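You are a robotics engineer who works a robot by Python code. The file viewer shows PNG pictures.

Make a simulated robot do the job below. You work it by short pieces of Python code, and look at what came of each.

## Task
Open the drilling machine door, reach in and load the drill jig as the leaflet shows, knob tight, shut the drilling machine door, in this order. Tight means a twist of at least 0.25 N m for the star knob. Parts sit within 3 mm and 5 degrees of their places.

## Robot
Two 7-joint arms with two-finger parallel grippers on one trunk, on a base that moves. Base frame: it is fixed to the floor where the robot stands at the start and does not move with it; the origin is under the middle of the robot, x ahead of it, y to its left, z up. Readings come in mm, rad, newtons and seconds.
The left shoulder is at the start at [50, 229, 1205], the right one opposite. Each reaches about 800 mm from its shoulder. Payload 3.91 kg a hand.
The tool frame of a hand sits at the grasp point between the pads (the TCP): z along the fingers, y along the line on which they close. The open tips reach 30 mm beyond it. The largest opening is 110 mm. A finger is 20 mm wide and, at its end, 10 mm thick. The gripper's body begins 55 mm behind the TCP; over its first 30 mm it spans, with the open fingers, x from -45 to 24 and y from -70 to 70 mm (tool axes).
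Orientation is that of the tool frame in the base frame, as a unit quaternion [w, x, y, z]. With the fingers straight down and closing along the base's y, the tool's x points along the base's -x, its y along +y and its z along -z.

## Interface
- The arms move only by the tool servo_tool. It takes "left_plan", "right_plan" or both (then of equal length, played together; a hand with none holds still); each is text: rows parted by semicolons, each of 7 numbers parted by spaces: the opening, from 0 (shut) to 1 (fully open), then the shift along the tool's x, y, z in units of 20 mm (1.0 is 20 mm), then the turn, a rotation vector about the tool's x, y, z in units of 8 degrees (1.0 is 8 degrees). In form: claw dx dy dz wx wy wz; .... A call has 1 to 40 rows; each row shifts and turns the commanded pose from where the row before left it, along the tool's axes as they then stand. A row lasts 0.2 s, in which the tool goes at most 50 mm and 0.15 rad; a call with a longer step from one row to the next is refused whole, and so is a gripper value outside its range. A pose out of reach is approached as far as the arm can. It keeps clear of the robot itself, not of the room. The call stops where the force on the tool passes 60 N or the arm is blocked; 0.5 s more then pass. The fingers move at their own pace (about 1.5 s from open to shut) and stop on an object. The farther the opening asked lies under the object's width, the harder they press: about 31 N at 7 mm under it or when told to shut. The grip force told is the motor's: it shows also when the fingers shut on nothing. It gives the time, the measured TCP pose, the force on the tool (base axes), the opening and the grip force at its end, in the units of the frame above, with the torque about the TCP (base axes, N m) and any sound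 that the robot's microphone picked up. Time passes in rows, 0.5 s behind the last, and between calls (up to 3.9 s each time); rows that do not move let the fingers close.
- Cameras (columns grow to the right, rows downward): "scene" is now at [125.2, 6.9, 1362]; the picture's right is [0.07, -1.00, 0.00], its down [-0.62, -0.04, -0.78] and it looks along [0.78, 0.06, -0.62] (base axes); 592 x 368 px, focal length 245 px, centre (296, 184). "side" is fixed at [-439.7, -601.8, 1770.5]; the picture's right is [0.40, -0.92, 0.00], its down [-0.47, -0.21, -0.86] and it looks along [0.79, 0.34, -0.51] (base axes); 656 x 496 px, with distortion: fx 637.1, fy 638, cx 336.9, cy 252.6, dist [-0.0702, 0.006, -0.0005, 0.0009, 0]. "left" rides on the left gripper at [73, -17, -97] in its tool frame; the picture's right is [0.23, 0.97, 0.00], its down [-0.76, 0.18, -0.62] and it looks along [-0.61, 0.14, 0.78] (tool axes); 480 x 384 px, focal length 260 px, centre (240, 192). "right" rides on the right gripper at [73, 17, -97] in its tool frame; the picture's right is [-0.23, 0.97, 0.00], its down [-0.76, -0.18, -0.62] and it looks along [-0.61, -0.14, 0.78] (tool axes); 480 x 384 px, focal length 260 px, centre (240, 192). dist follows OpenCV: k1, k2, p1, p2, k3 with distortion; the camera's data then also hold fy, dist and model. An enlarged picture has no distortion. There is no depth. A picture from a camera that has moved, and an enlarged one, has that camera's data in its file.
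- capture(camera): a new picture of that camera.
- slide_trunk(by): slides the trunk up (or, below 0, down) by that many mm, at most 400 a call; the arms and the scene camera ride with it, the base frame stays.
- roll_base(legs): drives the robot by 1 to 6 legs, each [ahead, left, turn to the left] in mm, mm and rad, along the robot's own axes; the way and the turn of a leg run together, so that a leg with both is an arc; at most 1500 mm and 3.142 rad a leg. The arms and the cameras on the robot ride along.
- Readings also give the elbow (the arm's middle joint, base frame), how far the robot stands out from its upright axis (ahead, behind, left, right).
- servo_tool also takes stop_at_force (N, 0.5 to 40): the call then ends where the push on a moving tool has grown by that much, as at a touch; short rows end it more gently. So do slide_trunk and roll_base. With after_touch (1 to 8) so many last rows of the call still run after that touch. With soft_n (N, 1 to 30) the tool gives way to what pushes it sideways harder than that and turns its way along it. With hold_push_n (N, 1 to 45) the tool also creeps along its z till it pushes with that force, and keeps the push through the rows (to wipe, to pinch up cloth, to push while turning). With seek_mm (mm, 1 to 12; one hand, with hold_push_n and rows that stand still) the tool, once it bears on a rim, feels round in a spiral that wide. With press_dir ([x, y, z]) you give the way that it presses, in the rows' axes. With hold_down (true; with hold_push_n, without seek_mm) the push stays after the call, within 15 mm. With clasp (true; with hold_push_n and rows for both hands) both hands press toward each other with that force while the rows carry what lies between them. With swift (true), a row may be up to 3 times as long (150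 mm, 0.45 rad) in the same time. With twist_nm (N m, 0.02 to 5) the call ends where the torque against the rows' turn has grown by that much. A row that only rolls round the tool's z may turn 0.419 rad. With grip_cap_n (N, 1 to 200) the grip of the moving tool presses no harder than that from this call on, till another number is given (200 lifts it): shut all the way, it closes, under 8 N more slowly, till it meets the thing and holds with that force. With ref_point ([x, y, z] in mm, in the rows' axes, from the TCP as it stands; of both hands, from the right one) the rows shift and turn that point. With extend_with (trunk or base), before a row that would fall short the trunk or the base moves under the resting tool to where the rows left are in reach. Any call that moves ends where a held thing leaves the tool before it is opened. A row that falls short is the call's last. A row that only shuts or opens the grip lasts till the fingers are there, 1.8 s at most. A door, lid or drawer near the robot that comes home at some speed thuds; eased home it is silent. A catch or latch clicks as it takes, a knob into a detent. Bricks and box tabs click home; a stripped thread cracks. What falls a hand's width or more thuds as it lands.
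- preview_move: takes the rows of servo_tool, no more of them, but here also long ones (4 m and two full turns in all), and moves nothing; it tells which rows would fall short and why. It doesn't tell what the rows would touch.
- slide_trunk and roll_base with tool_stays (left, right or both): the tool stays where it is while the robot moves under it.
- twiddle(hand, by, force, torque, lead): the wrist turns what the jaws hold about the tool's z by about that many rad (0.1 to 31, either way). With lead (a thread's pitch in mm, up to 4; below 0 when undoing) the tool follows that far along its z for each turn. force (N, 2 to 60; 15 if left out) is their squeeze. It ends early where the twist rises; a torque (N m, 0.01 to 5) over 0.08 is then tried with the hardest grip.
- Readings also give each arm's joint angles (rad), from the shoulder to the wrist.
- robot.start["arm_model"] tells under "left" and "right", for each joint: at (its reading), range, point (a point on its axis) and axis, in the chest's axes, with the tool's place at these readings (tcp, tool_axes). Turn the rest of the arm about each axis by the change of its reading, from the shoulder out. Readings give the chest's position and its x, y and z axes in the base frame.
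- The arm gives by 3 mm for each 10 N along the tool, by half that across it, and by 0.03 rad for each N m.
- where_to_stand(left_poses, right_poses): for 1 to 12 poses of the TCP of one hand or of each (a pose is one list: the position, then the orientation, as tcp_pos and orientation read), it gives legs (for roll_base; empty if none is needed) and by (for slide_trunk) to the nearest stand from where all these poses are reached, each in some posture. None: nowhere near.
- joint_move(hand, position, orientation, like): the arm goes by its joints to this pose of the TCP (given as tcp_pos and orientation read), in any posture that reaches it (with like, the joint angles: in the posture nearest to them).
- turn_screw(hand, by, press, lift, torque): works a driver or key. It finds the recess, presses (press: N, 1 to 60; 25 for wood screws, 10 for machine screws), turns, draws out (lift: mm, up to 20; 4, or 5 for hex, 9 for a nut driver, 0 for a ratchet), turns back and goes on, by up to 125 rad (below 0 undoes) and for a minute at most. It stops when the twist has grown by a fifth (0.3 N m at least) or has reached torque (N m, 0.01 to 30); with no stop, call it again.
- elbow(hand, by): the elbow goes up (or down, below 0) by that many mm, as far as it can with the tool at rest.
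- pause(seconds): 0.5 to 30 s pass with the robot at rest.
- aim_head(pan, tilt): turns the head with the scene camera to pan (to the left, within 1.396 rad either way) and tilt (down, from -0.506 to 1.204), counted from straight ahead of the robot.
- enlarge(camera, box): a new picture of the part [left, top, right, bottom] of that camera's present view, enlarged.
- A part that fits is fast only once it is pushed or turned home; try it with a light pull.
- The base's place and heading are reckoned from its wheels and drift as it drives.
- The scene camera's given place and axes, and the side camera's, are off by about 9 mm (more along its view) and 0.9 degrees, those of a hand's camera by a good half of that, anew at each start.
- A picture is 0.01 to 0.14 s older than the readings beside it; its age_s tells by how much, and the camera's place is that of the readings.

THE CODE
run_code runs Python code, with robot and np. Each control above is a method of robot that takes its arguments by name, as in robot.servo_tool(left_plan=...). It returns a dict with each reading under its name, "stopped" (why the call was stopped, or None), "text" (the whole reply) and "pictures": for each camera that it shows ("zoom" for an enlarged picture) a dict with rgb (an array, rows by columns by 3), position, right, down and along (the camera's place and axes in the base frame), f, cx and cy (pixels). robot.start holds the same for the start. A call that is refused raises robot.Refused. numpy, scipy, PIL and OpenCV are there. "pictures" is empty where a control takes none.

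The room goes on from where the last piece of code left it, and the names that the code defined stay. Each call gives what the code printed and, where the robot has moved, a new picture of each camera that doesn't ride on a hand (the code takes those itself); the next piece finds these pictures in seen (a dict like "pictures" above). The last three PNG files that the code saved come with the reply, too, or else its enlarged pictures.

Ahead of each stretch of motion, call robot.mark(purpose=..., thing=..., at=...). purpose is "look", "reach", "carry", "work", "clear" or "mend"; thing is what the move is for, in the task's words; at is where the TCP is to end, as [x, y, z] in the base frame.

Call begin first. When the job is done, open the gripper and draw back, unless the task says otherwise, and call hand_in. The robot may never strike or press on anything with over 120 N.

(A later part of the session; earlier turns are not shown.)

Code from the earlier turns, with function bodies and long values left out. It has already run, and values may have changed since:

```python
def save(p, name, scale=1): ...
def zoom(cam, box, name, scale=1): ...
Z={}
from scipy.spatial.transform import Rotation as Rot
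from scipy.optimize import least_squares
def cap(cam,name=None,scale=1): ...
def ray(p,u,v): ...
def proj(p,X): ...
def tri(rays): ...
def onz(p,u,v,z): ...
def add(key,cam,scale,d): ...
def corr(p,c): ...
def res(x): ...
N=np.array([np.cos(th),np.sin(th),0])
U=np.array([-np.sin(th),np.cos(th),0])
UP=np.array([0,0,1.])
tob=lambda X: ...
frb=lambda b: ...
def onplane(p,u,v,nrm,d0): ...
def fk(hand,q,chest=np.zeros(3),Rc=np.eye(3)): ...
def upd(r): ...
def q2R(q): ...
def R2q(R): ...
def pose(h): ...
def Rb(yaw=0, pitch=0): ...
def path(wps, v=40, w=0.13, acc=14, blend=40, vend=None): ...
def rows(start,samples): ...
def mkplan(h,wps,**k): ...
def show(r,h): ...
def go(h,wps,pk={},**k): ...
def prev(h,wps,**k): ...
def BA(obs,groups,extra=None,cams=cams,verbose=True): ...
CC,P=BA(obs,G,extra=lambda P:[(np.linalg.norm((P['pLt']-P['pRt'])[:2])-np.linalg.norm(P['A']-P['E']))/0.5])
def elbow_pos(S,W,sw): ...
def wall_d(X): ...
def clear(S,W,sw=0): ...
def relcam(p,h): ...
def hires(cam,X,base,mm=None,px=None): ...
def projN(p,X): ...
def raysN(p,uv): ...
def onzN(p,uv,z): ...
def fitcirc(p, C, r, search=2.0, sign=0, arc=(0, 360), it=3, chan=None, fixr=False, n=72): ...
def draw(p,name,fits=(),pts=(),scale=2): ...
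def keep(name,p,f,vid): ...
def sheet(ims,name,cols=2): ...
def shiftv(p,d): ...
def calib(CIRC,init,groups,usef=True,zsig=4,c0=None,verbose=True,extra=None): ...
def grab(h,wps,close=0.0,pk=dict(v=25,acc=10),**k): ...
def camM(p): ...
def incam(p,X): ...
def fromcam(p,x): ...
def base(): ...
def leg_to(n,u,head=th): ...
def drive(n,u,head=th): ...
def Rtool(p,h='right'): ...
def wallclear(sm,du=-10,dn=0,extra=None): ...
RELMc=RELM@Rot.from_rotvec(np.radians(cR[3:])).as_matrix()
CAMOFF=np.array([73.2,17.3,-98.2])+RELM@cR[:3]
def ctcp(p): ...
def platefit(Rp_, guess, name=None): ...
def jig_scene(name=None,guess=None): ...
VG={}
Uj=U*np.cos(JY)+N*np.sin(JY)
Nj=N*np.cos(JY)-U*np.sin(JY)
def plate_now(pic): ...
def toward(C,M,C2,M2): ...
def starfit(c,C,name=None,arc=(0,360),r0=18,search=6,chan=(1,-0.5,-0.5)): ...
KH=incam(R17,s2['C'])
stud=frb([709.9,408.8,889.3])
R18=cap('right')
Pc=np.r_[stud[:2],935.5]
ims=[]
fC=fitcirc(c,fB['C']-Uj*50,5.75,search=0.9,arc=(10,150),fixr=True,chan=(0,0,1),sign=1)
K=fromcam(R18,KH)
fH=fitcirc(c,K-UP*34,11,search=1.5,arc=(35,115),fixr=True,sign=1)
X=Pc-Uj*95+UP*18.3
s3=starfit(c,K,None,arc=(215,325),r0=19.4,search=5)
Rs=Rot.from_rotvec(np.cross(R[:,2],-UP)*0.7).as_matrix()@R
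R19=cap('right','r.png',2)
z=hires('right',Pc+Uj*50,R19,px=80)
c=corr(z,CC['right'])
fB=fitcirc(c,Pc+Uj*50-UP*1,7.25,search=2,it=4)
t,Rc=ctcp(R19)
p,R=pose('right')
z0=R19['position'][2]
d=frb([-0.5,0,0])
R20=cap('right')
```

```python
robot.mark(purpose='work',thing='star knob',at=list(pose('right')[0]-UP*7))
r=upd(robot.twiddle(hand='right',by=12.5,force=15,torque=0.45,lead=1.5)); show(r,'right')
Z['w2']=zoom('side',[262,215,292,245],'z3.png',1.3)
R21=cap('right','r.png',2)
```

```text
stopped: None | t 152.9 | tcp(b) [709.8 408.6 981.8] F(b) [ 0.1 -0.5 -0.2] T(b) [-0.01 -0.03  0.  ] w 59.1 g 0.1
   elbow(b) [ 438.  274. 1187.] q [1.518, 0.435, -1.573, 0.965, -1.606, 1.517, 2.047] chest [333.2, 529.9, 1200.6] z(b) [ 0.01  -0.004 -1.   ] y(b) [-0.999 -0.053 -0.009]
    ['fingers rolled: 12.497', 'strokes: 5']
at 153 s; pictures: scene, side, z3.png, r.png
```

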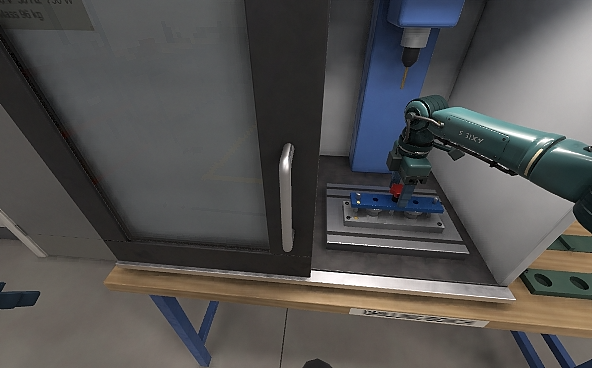

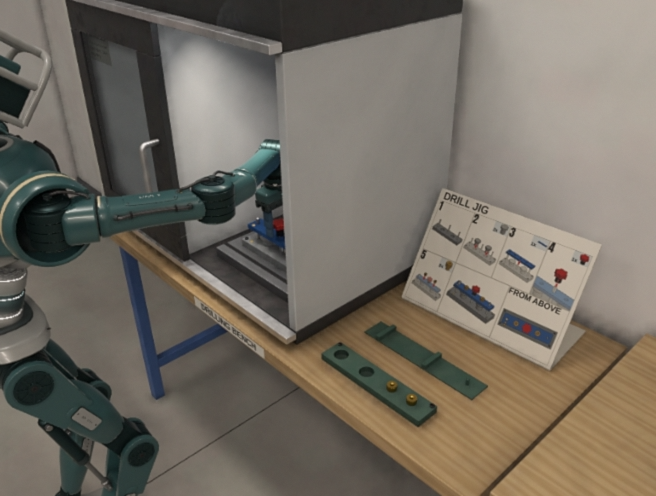

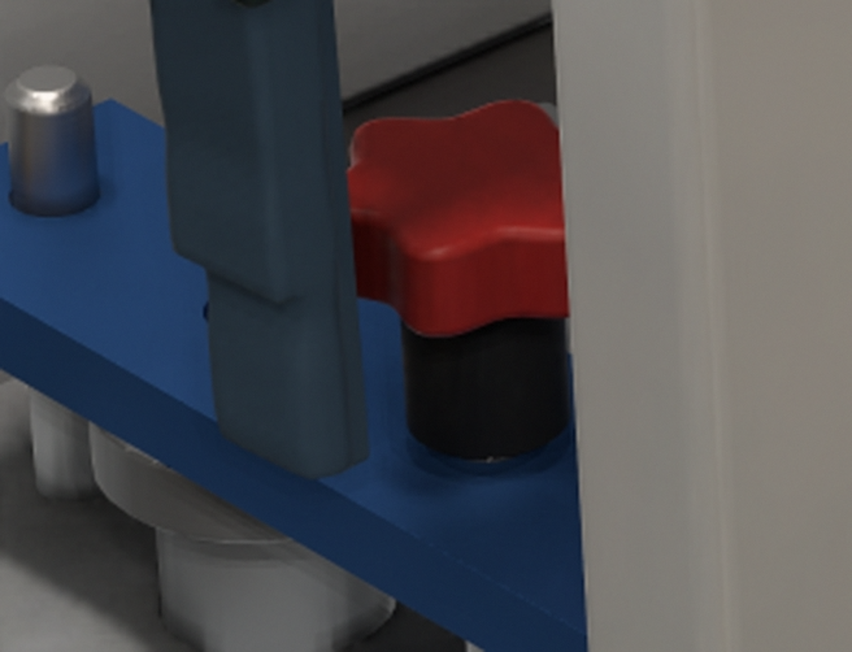

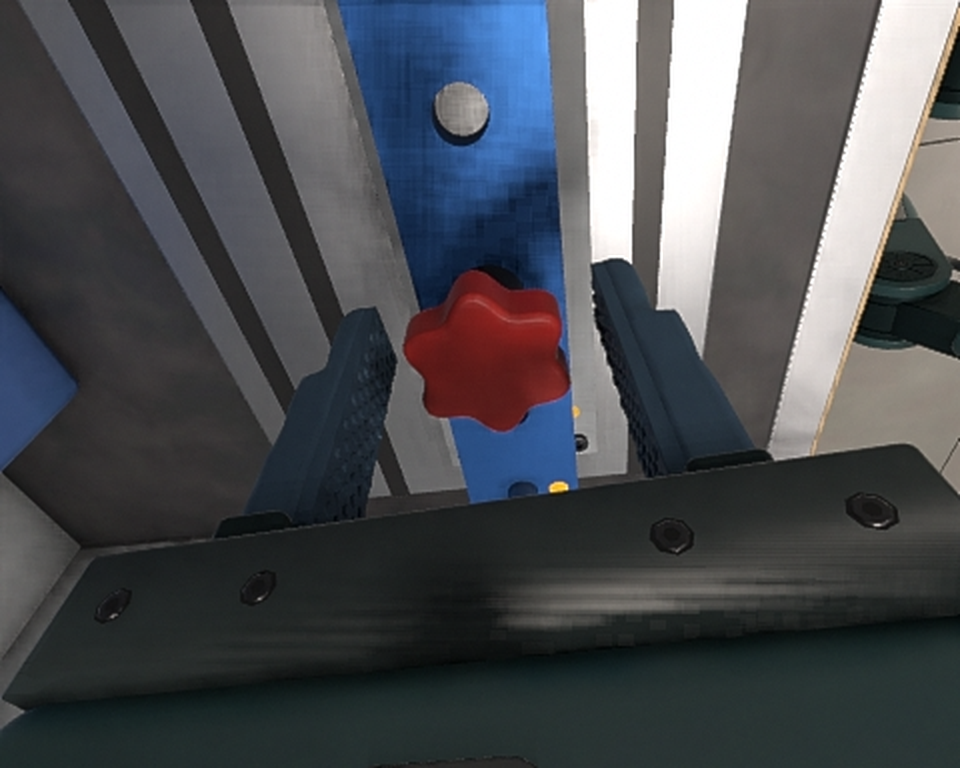

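```python
r=upd(robot.twiddle(hand='right',by=31,force=15,torque=0.45,lead=1.5)); show(r,'right'); print(r['text'])
Z['w3']=zoom('side',[262,215,292,245],'z3.png',1.3)
R22=cap('right','r.png',2)
Z['v']=zoom('scene',[365,165,435,215],'z2.png',1.8)
```

```text
stopped: the twist at the wrist rose to the torque asked for | t 224.8 | tcp(b) [709.8 409.  980.1] F(b) [1.5 0.6 0. ] T(b) [-0.01  0.03 -0.02] w 59.7 g 0.2
   elbow(b) [ 439.  278. 1178.] q [1.489, 0.433, -1.52, 0.967, -1.648, 1.534, -2.028] chest [333.2, 529.9, 1200.6] z(b) [ 0.012 -0.003 -1.   ] y(b) [0.551 0.834 0.004]
    ['fingers rolled: 13.142', 'strokes: 7', 'stopped: the twist at the wrist rose to the torque asked for']
clock: 224.8
left_tcp_pos: [759.7, 852.5, 1008.5]
left_orientation: [0.252, 0.253, 0.931, -0.07]
left_wrist_force: [0.4, 0.1, 0.9]
left_mean force: [0.0, 0.15, -0.05]
left_wrist_torque: [0.02, 0.0, 0.02]
left_width: 60.0
left_grasp_force: 0.0
left_joint angles: [1.501, 2.248, -1.656, 2.335, 1.532, -0.913, -0.049]
left_elbow: [406.7, 1024.4, 1211.3]
right_tcp_pos: [813.2, 99.1, 980.1]
right_orientation: [0.006, 0.473, 0.881, -0.001]
right_wrist_force: [1.6, 0.0, 0.0]
right_mean force: [0.07, 0.04, 0.33]
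right_wrist_torque: [0.0, 0.03, -0.02]
right_width: 59.7
right_grasp_force: 0.2
right_joint angles: [1.489, 0.433, -1.52, 0.967, -1.648, 1.534, -2.028]
right_elbow: [512.7, 83.9, 1178.5]
trunk travel left (down, up): [-421.0, 82.0]
robot x, y, heading: [332.1, 528.4, -0.403]
stands out: [660.0, 295.0, 543.0, 403.0]
chest position: [333.2, 529.9, 1200.6]
chest axes: [[0.9195, -0.393, 0.0], [0.393, 0.9195, 0.0], [0.0, 0.0, 1.0]]
head pan, tilt: [0.072, 0.67]
fingers rolled: 13.142
strokes: 7
stopped: the twist at the wrist rose to the torque asked for
at 225 s; pictures: scene, side, z3.png, r.png, z2.png
```

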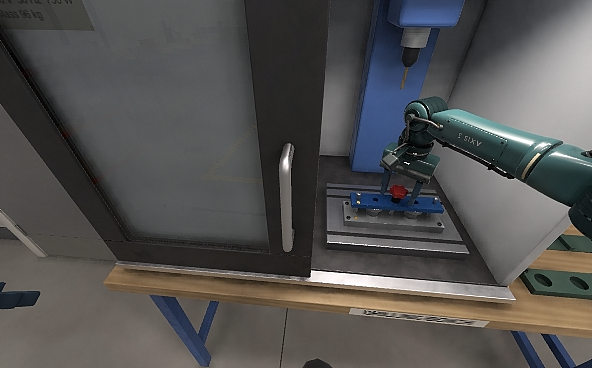

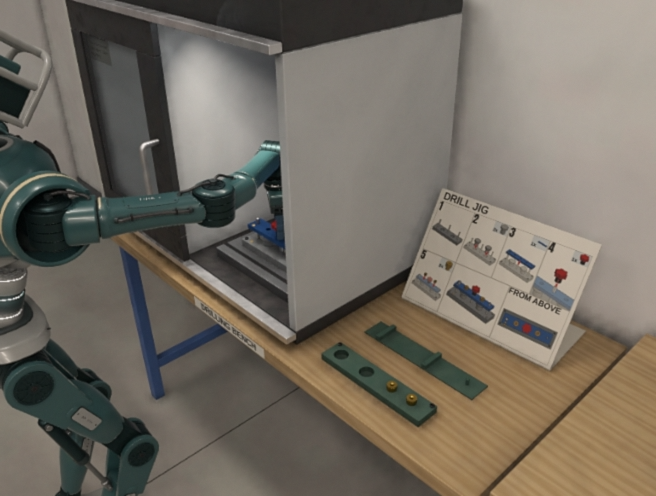

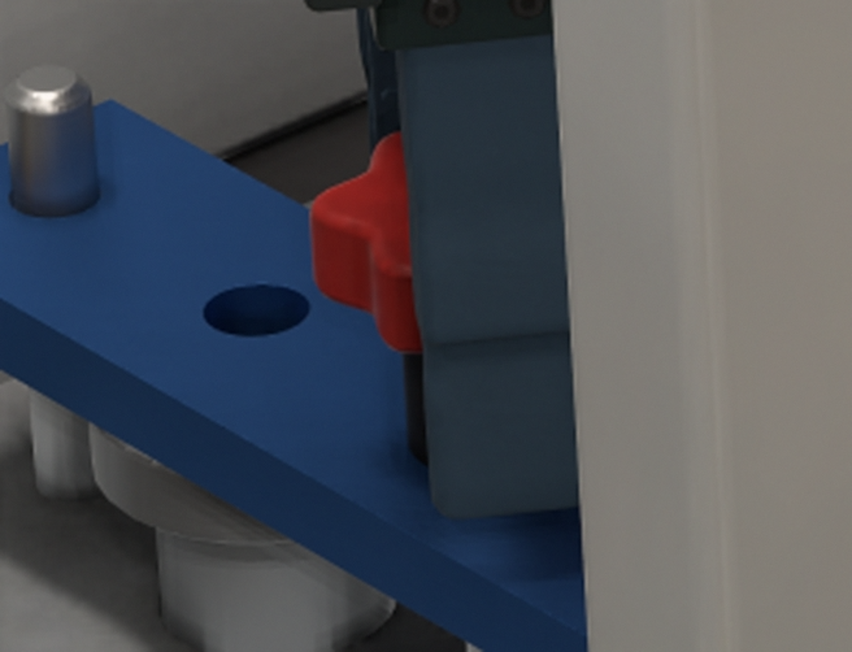

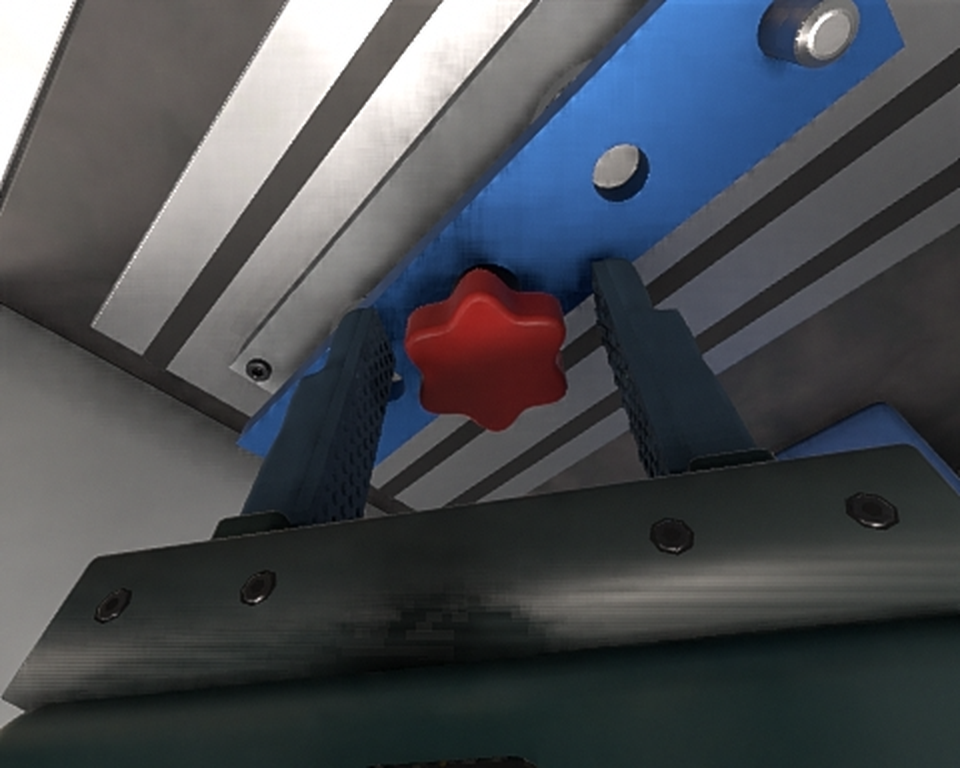

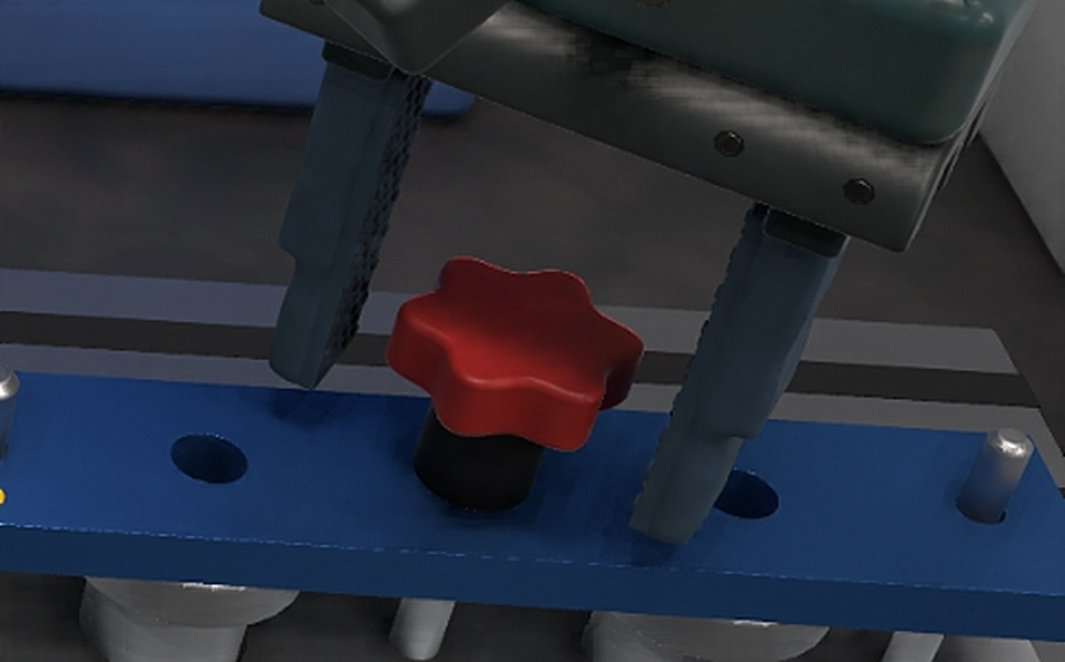

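```python
c=corr(Z['v'],CC['scene']); zp=935.5
fb=fitcirc(c,onz(c,209/1.8,458/1.8,zp),7.2,search=1.5,sign=1); fd=fitcirc(c,onz(c,740/1.8,494/1.8,zp),7.2,search=1.5,sign=1,arc=(170,360),fixr=True)
mid=(fb['C']+fd['C'])/2; print(tob(fb['C']),tob(fd['C']),tob(mid))
fs=[fb,fd]
for gap in (0,1,2):
    fh=fitcirc(c,mid+UP*gap,11,search=2,sign=1,arc=(80,230),it=4); print(gap,tob(fh['C']-mid),fh['r'],fh['n'])
    if gap==0: fs.append(fh)
draw(c,'z1.png',fs,scale=1.8)
```

```text
[709.414 457.046 935.5  ] [707.958 357.019 935.5  ] [708.686 407.032 935.5  ]
0 [ 0.456 -0.04   0.   ] 10.661957353066972 60
1 [-0.694  0.489  1.   ] 10.632222686643141 61
2 [-1.791  0.965  2.   ] 10.657591429218817 61
at 225 s; pictures: z1.png
```

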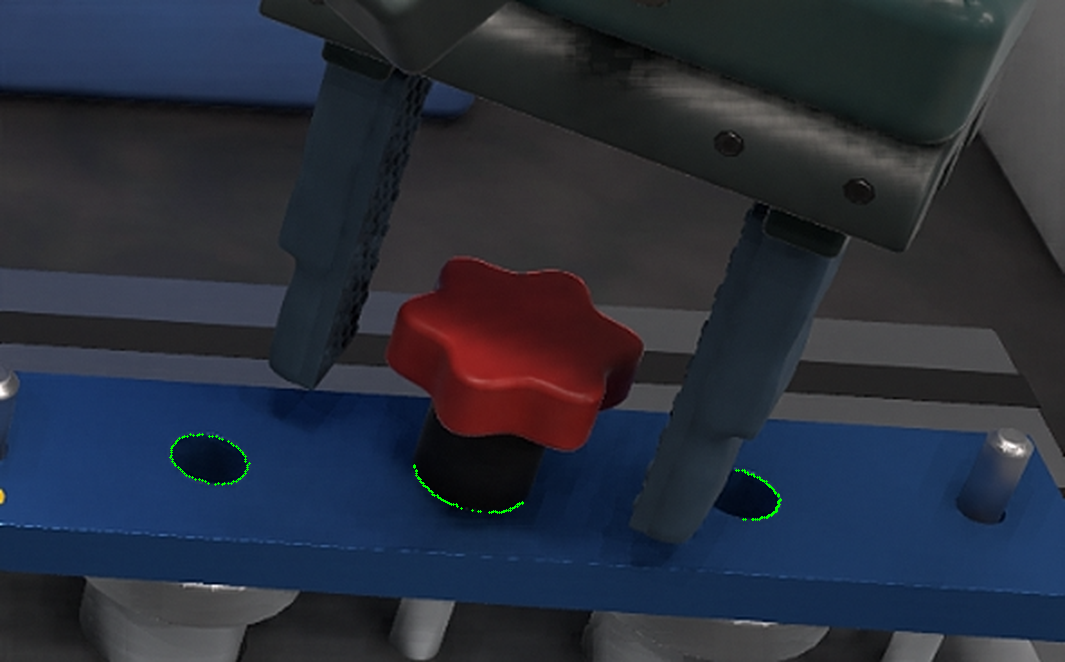

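```python
STUD_A=np.r_[stud[:2],935.5]
p,R=pose('right'); b,h=base()
tr=b+N*300-U*190+UP*975
robot.mark(purpose='clear',thing='star knob',at=list(tr))
r=go('right',[(p+UP*55,R,0.54),(frb([600,415,1025]),Rb(-55,0),0.48),(tr,Rb(-75,0),0.4)],pk=dict(blend=35))
Z['w4']=zoom('side',[245,205,295,255],'z3.png',1.3)
robot.mark(purpose='reach',thing='first drill bush',at=list(frb([592,-90,848])))
r=drive(102,425)
Z['x']=zoom('scene',[460,240,580,320],'z2.png',2)
```

```text
stopped: None | t 227.7 | tcp(b) [397.9 424.5 974.9] F(b) [-0.6 -0.4 -0.6] T(b) [0. 0. 0.] w 44.2 g 0.1
   elbow(b) [ 323.  133. 1175.] q [1.414, 1.028, -1.553, 2.423, -1.712, 1.553, -0.445] chest [333.8, 530.2, 1200.1] z(b) [-0.001 -0.002 -1.   ] y(b) [ 0.965  0.264 -0.001]
    ["right joints allow a turn about the tool's z of: [3.491, -2.443]"]
   rows 12 miss [-1.4 -1.7 -0.1]
leg [   2.913 -191.154    0.002] base(b) [102.1 431.2   0. ] heading off -0.03 [358.0, 295.0, 542.0, 542.0]
stopped: None | t 230.1 | tcp(b) [400.5 239.3 974.2] F(b) [ 0.8  0.6 -0.4] T(b) [-0.    0.01 -0.04] w 44.2 g 0.0
   elbow(b) [ 328.  -54. 1173.] q [1.415, 1.028, -1.553, 2.421, -1.712, 1.553, -0.447] chest [263.2, 357.1, 1200.1] z(b) [-0.001  0.003 -1.   ] y(b) [ 0.964  0.265 -0.   ]
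at 230 s; pictures: scene, side, z3.png, z2.png
```

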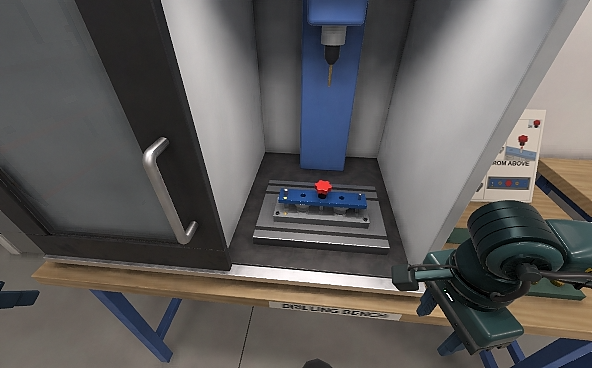

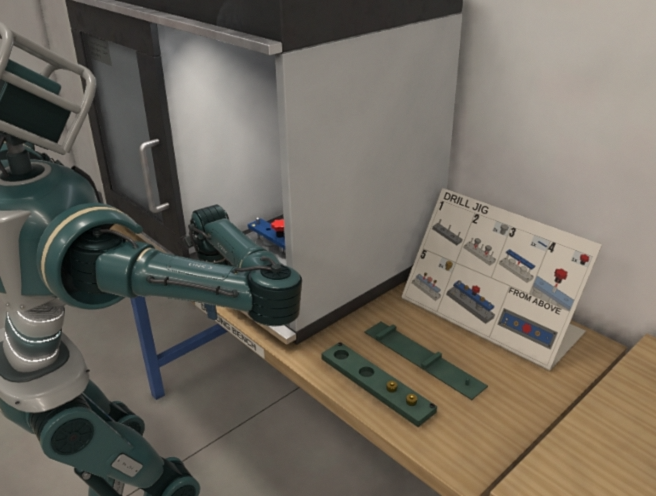

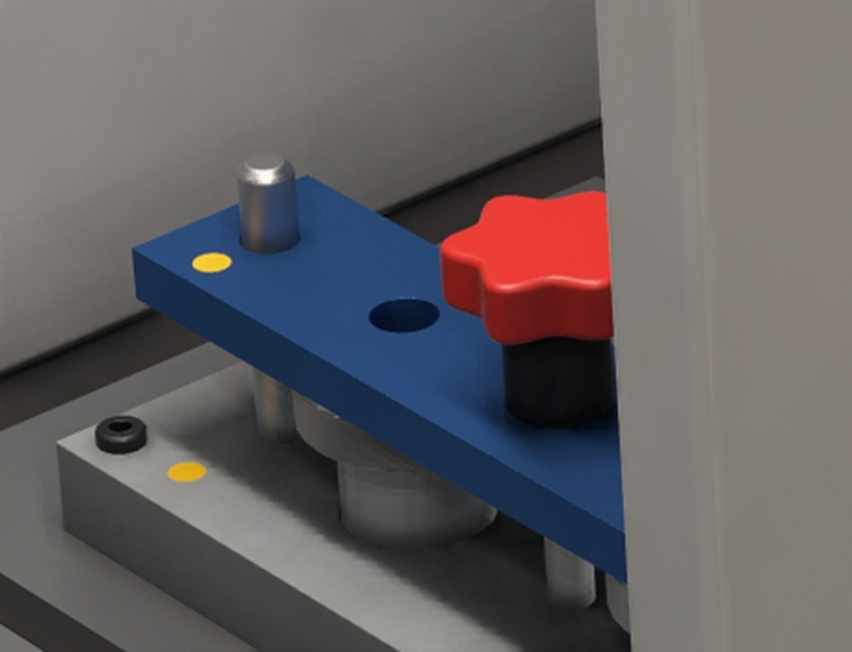

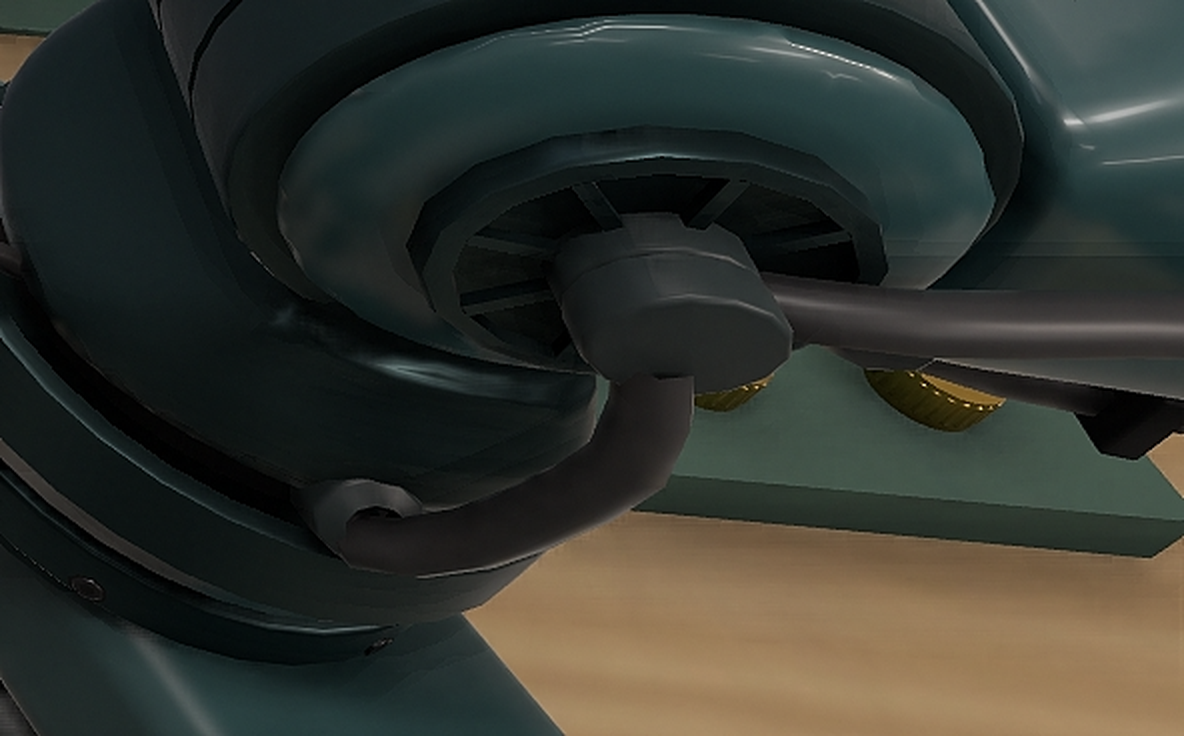

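```python
p,R=pose('right'); b1e=frb([592,-93,829]); Rs=Rb(-90.6,0)
wp=[(frb([420,40,955]),Rb(-82,0),0.4),(b1e+UP*72,Rs,0.38)]
print(wallclear(path([(p,R,0.4)]+wp,blend=90),du=-14)); prev('right',wp+[(b1e+UP*18,Rs,0.33)],blend=90)
r=go('right',wp,pk=dict(blend=90))
R23=cap('right','r.png',2)
def bushfit(pic,guess,name):
    z=hires('right',guess-UP*4,pic,px=80); c=corr(z,CC['right'])
    f=fitcirc(c,guess,11,search=5,chan=(1,0,0),sign=-1,it=5); print('top',tob(f['C']),f['r'],f['n'])
    s=11.0/f['r']; Ct=c['position']+(f['C']-c['position'])*s; print('by size',tob(Ct))
    draw(c,name,[f],pts=[f['C']+U*12-UP*h for h in(0,5,10,12,14,16)],scale=2); return f,c
f,c=bushfit(R23,b1e,'z1.png'); print(tob(ctcp(R23)[0]))
```

```text
[ 63  61  63  69  71  85  81  75  82 100 123 144 158 163]
15 every row is in reach
stopped: None | t 233.2 | tcp(b) [590.8 -95.9 903.2] F(b) [0.3 0.1 0.1] T(b) [0.   0.02 0.  ] w 42.4 g 0.1
   elbow(b) [ 300.  -71. 1163.] q [1.328, 1.131, -1.564, 1.114, -1.569, 1.332, -1.581] chest [263.8, 356.3, 1200.0] z(b) [ 0.003  0.001 -1.   ] y(b) [ 1.    -0.007  0.003]
    ["right joints allow a turn about the tool's z of: [4.538, -1.396]"]
   rows 14 miss [-1.2 -2.9  2.2]
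top [591.108 -94.691 829.   ] 10.852707235681281 72
by size [590.908 -95.696 826.7  ]
[589.633 -96.095 901.631]
at 233 s; pictures: scene, side, r.png, z1.png
```

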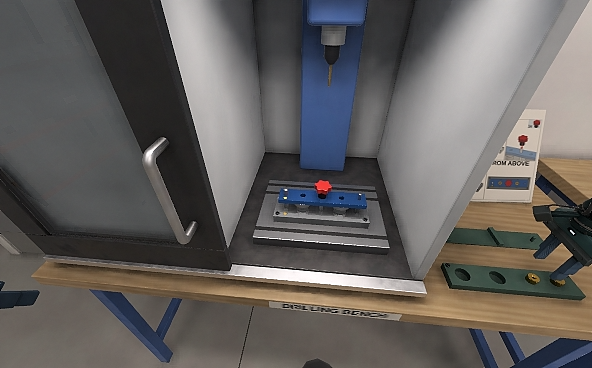

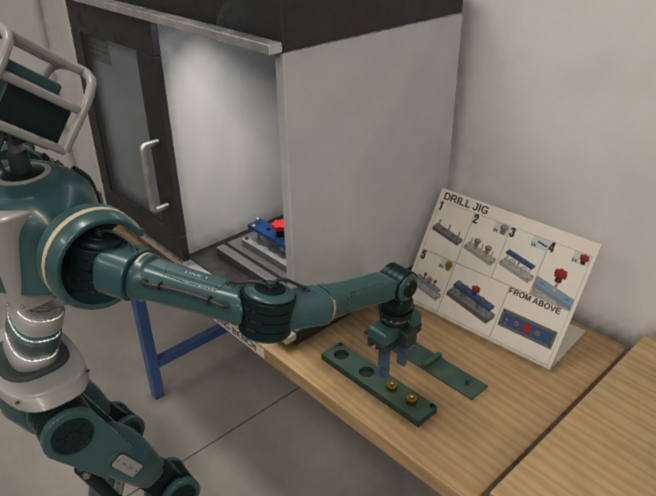

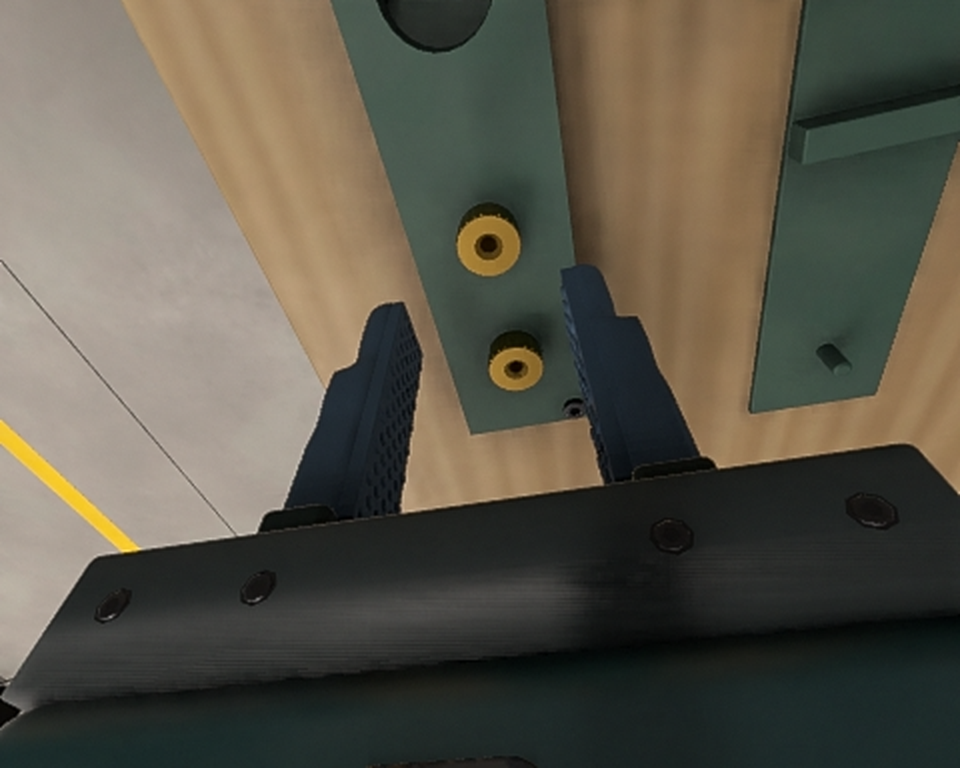

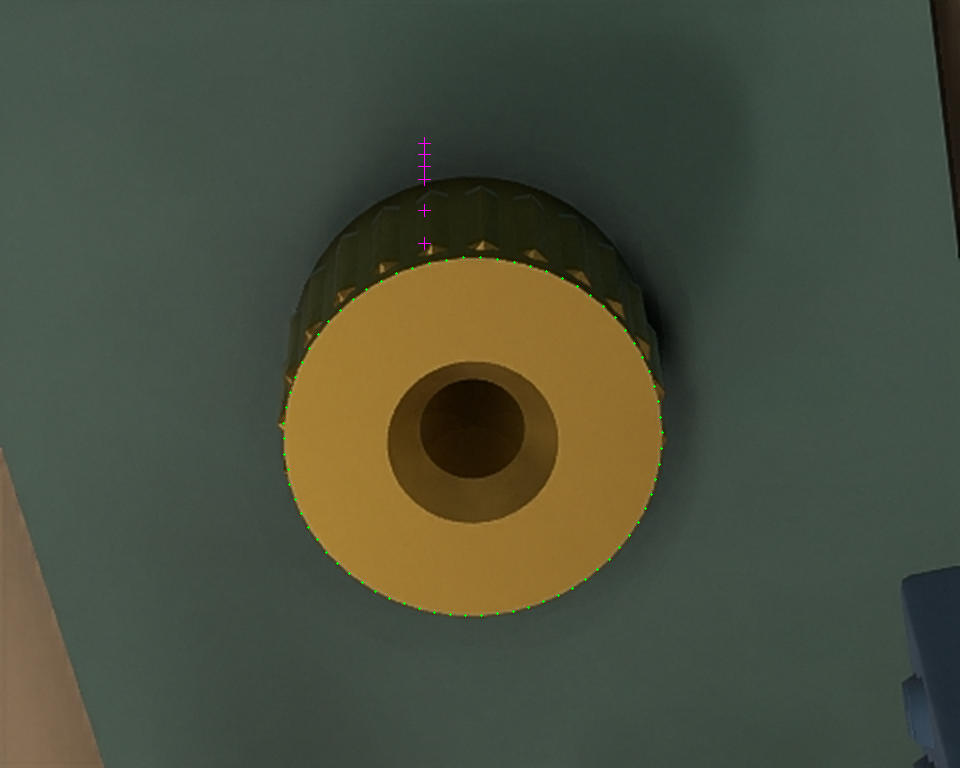

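```python
f2,c2=bushfit(R23,f['C']-U*55-N*0.6,'z2.png')
s=55.0/np.linalg.norm(f['C']-f2['C']); Cb=c['position']+(f['C']-c['position'])*s; print(s,tob(Cb),'r',f['r']*s)
BR=f['r']*s
t,Rc=ctcp(R23); p,R=pose('right')
gp=p+(Cb+UP*20.5-t); print(tob(gp-p))
assert abs(Cb[2]-827.5)<2.5
r=grab('right',[(gp+UP*25,Rs,0.33),(gp,Rs,0.31)],pk=dict(v=20,acc=7))
R24=cap('right','r.png',2)
Z['t']=zoom('side',[365,355,425,405],'z3.png',1.4)
```

```text
top [ 590.191 -149.041  829.   ] 10.873470772755995 72
by size [ 590.009 -150.536  827.028]
1.011807528692871 [590.934 -95.566 826.999] r 10.980850887761916
[  1.301   0.529 -54.132]
stopped: None | t 235.3 | tcp(b) [591.3 -94.8 848.9] F(b) [-3.8  0.8  1.5] T(b) [0.01 0.1  0.03] w 20.7 g 31.1
   elbow(b) [ 313.  -58. 1140.] q [1.218, 1.054, -1.571, 0.998, -1.548, 1.223, -1.616] chest [263.5, 356.6, 1200.0] z(b) [-0.003 -0.001 -1.   ] y(b) [ 1.    -0.016 -0.003]
    ["right joints allow a turn about the tool's z of: [4.538, -1.396]"]
   miss [-0.8  0.6 -0.2]
at 235 s; pictures: scene, side, z2.png, r.png, z3.png
```

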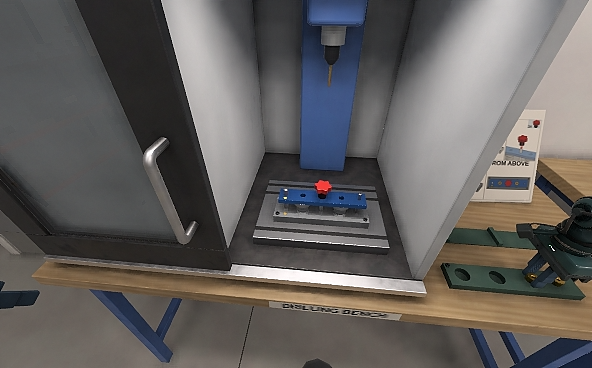

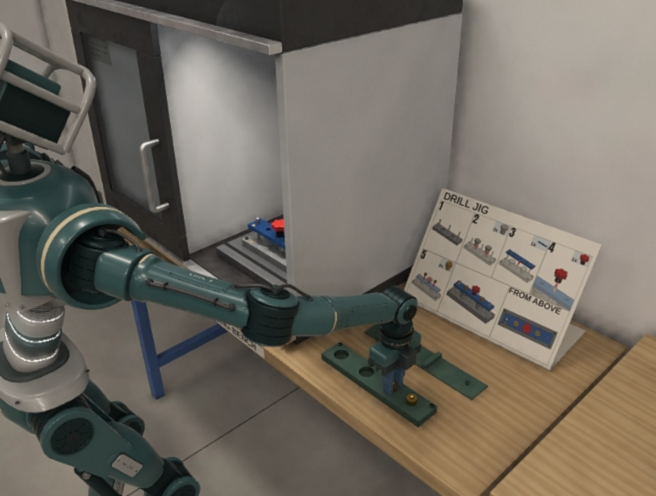

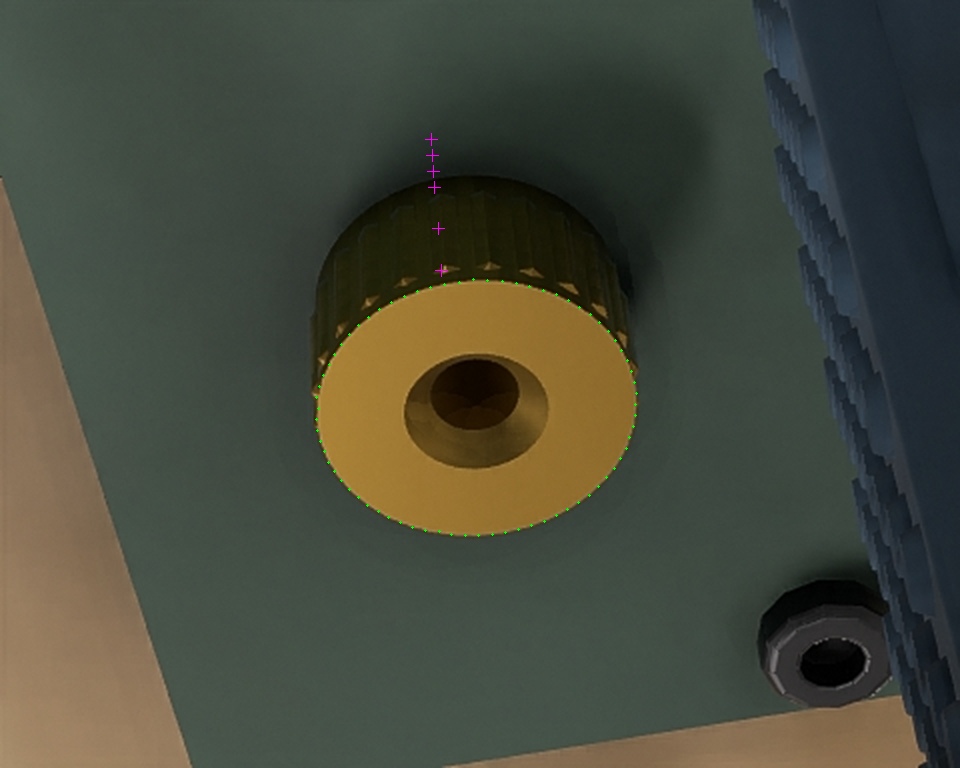

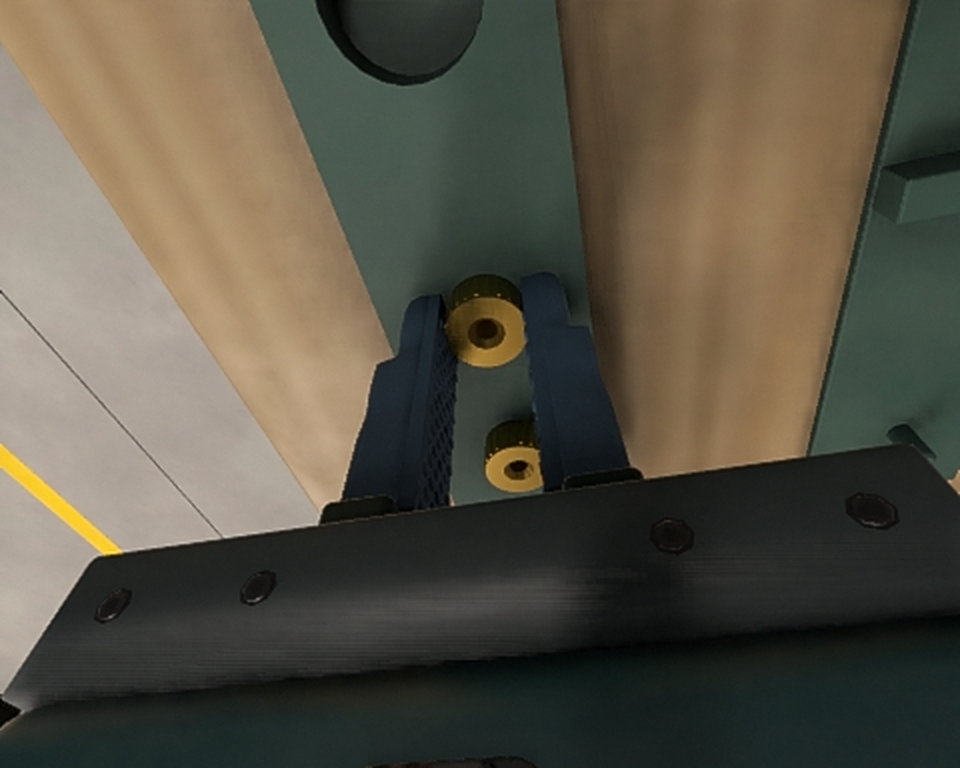

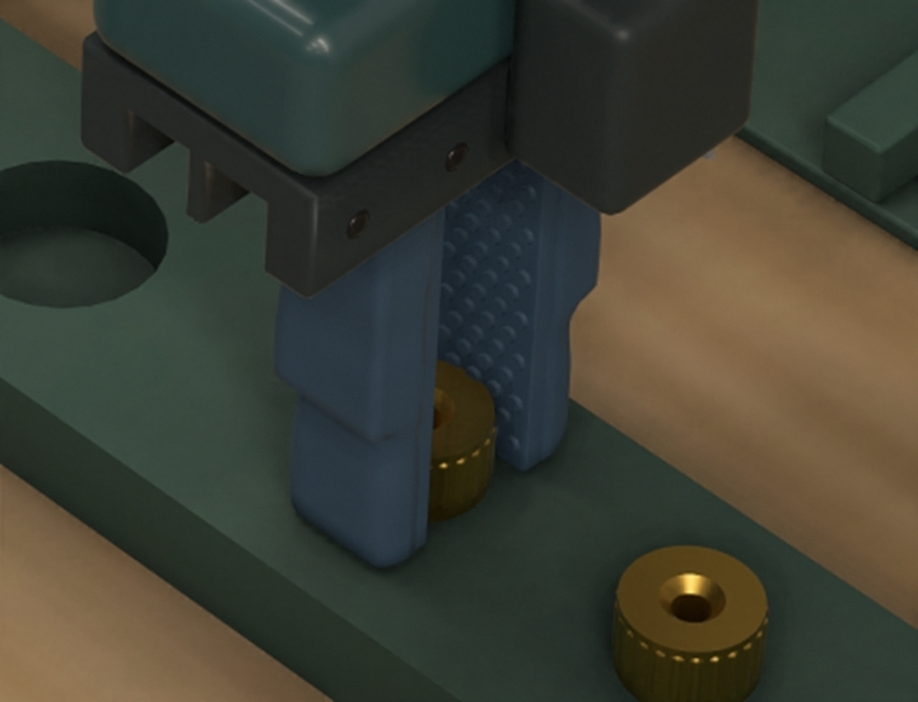

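```python
def heldbush(pic,guess,name=None):
    z=robot.enlarge(camera='right',box=[203,122,283,186])['pictures']['zoom']; c=corr(z,CC['right'])
    fa=fitcirc(c,guess,11,search=2.5,chan=(1,0,0),sign=-1,it=4,arc=(35,145)); fb=fitcirc(c,guess,11,search=2.5,chan=(1,0,0),sign=-1,it=4,arc=(215,325))
    uv=np.r_[fa['uv'],fb['uv']]
    o=least_squares(lambda x:np.linalg.norm(onzN(c,uv,x[2])[:,:2]-x[:2],axis=1)-BR,guess,loss='cauchy',f_scale=0.1)
    if name: draw(c,name,[fa,fb],pts=[o.x],scale=1.5)
    t,Rc=ctcp(pic); print('bush',tob(o.x),'in tool',Rc.T@(o.x-t)); return o.x,c
X,c=heldbush(R24,Cb,'z1.png'); BH=incam(R24,X); BHup=camM(c).T@UP
p,R=pose('right'); b,h=base(); trP=b+N*300-U*190+UP*980
robot.mark(purpose='carry',thing='first drill bush',at=list(frb([710,459,968])))
wp=[(p+UP*60-N*0.6,R,0),(frb([420,40,955]),Rs,0),(trP,Rs,0)]
print(wallclear(path([(p,R,0)]+wp,blend=90),du=-14))
r=go('right',wp,pk=dict(blend=90,acc=9))
r=drive(98,615)
o,Z['y']=jig_scene('z2.png'); print([tob(x) for x in o])
```

```text
bush [589.886 -94.316 827.066] in tool [ 1.072  0.099 19.341]
[165 165 157 136 113  90  74  68  74  76  63  65  68  71  71]
stopped: None | t 239.1 | tcp(b) [402.9 242.7 978.2] F(b) [ 0.1 -0.5 -0.6] T(b) [ 0.02 -0.    0.01] w 20.7 g 31.0
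   elbow(b) [ 331.  -50. 1172.] q [1.393, 1.005, -1.529, 2.407, -1.714, 1.574, -0.164] chest [262.8, 357.2, 1202.1] z(b) [-0.001 -0.004 -1.   ] y(b) [ 1.    -0.007 -0.001]
    ["right joints allow a turn about the tool's z of: [3.142, -2.793]"]
   rows 17 miss [ 0.8  1.9 -1.8]
leg [ -4.128 184.166   0.001] base(b) [ 99.2 614.9   0. ] heading off -0.15 [357.0, 295.0, 543.0, 539.0]
stopped: None | t 241.4 | tcp(b) [399.4 423.6 977.7] F(b) [-0.7  0.3 -0.7] T(b) [-0.03  0.04  0.02] w 20.7 g 30.7
   elbow(b) [ 330.  132. 1171.] q [1.393, 1.007, -1.529, 2.407, -1.714, 1.574, -0.166] chest [330.3, 525.0, 1203.3] z(b) [-0.001 -0.004 -1.   ] y(b) [ 1.    -0.007 -0.001]
[array([813.487, 360.818, 889.3  ]), array([747.617, 488.927, 889.3  ]), array([685.146, 501.808, 889.3  ])]
at 241 s; pictures: scene, side, z1.png, z2.png
```

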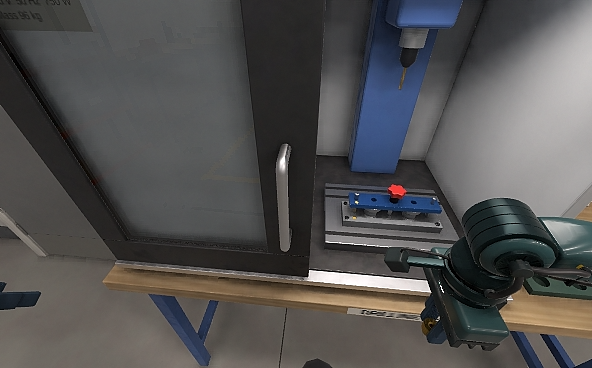

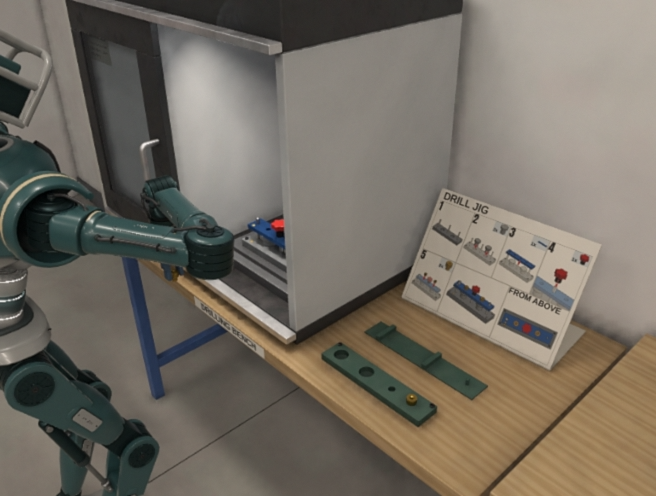

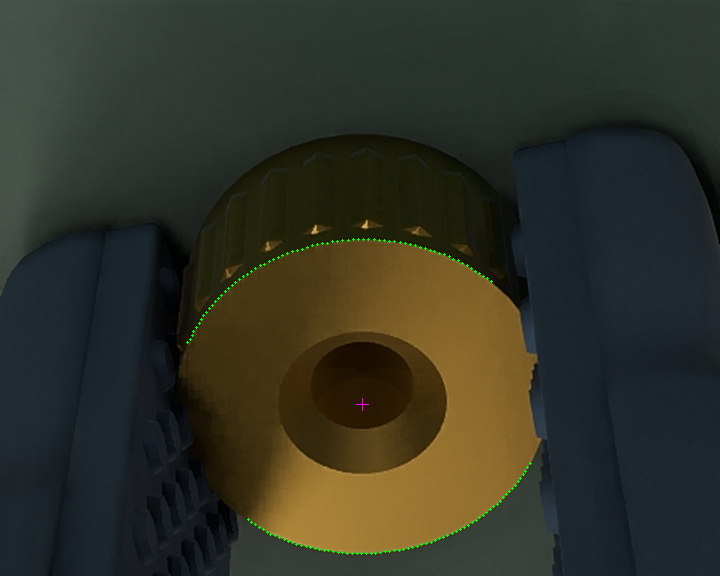

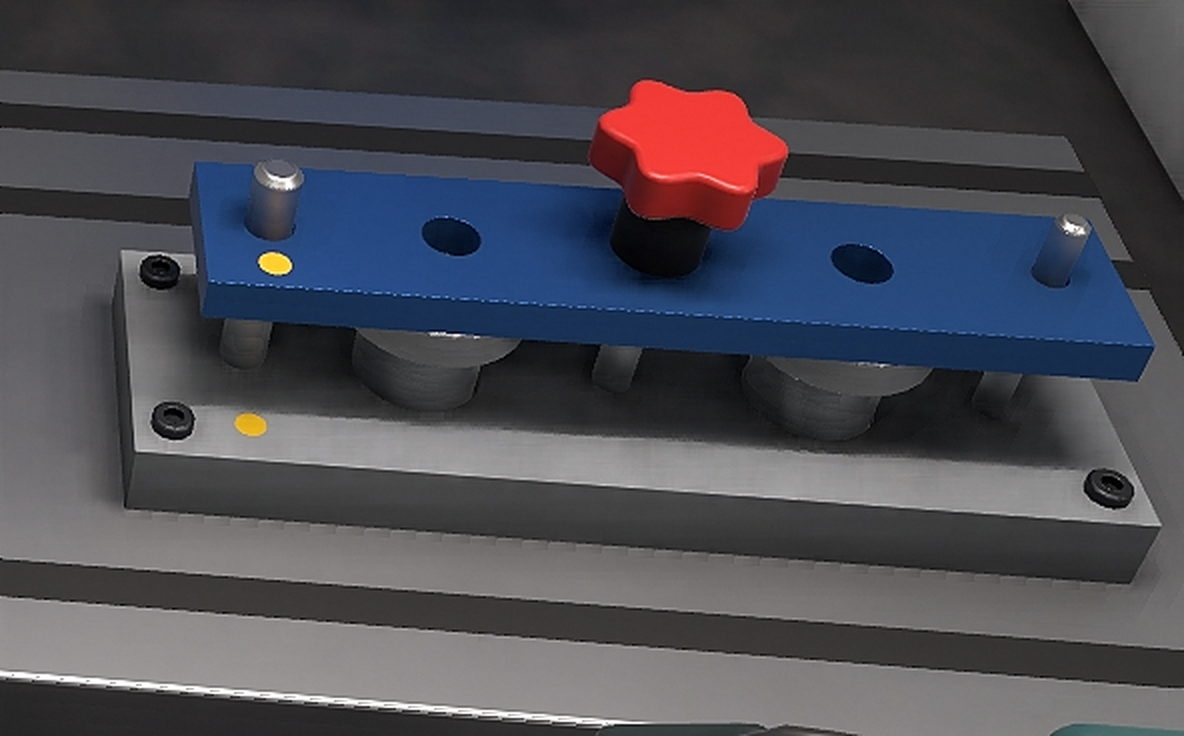

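```python
HB=frb([710.9,457.4,935.0]); offb=RELMc@BH+CAMOFF
tg=HB+UP*36-Rs@offb
r=go('right',[(tg-N*70+UP*18,Rs,0),(tg,Rs,0)],pk=dict(acc=8,v=35,blend=40))
R25=cap('right'); draw(corr(R25,CC['right']),'r.png',pts=[HB,HB+Uj*45+UP*18.5,HB+Uj*45-Nj*14.5])
X,c=heldbush(R25,fromcam(R25,BH)); print(tob(fromcam(R25,BH)),tob(camM(c)@BHup))
z=robot.enlarge(camera='right',box=[203,105,283,169])['pictures']['zoom']; c=corr(z,CC['right']); VH=z
fh=fitcirc(c,HB,7.25,search=2,arc=(10,160),fixr=True,it=4); print('hole',tob(fh['C']),fh['n'])
draw(c,'z1.png',[fh],pts=[X-UP*h+U*7 for h in(20,22,24,26)],scale=2)
Z['w']=zoom('side',[250,205,290,245],'z3.png',1.3)
```

```text
stopped: None | t 244.7 | tcp(b) [710.7 457.7 990. ] F(b) [ 0.3  0.6 -0.2] T(b) [ 0.03 -0.02 -0.04] w 20.7 g 30.3
   elbow(b) [ 448.  310. 1182.] q [1.496, 0.309, -1.496, 0.897, -1.663, 1.571, -0.979] chest [329.8, 525.3, 1204.0] z(b) [-0.001 -0.004 -1.   ] y(b) [ 1.    -0.007 -0.001]
    ["right joints allow a turn about the tool's z of: [4.014, -1.92]"]
   rows 14 miss [-0.1  1.3 -0.3]
bush [711.689 456.463 970.19 ] in tool [ 1.318  0.163 19.049]
[711.619 456.219 969.899] [-0.003  0.005  1.   ]
hole [711.456 456.514 935.   ] 72
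at 245 s; pictures: scene, side, r.png, z1.png, z3.png
```

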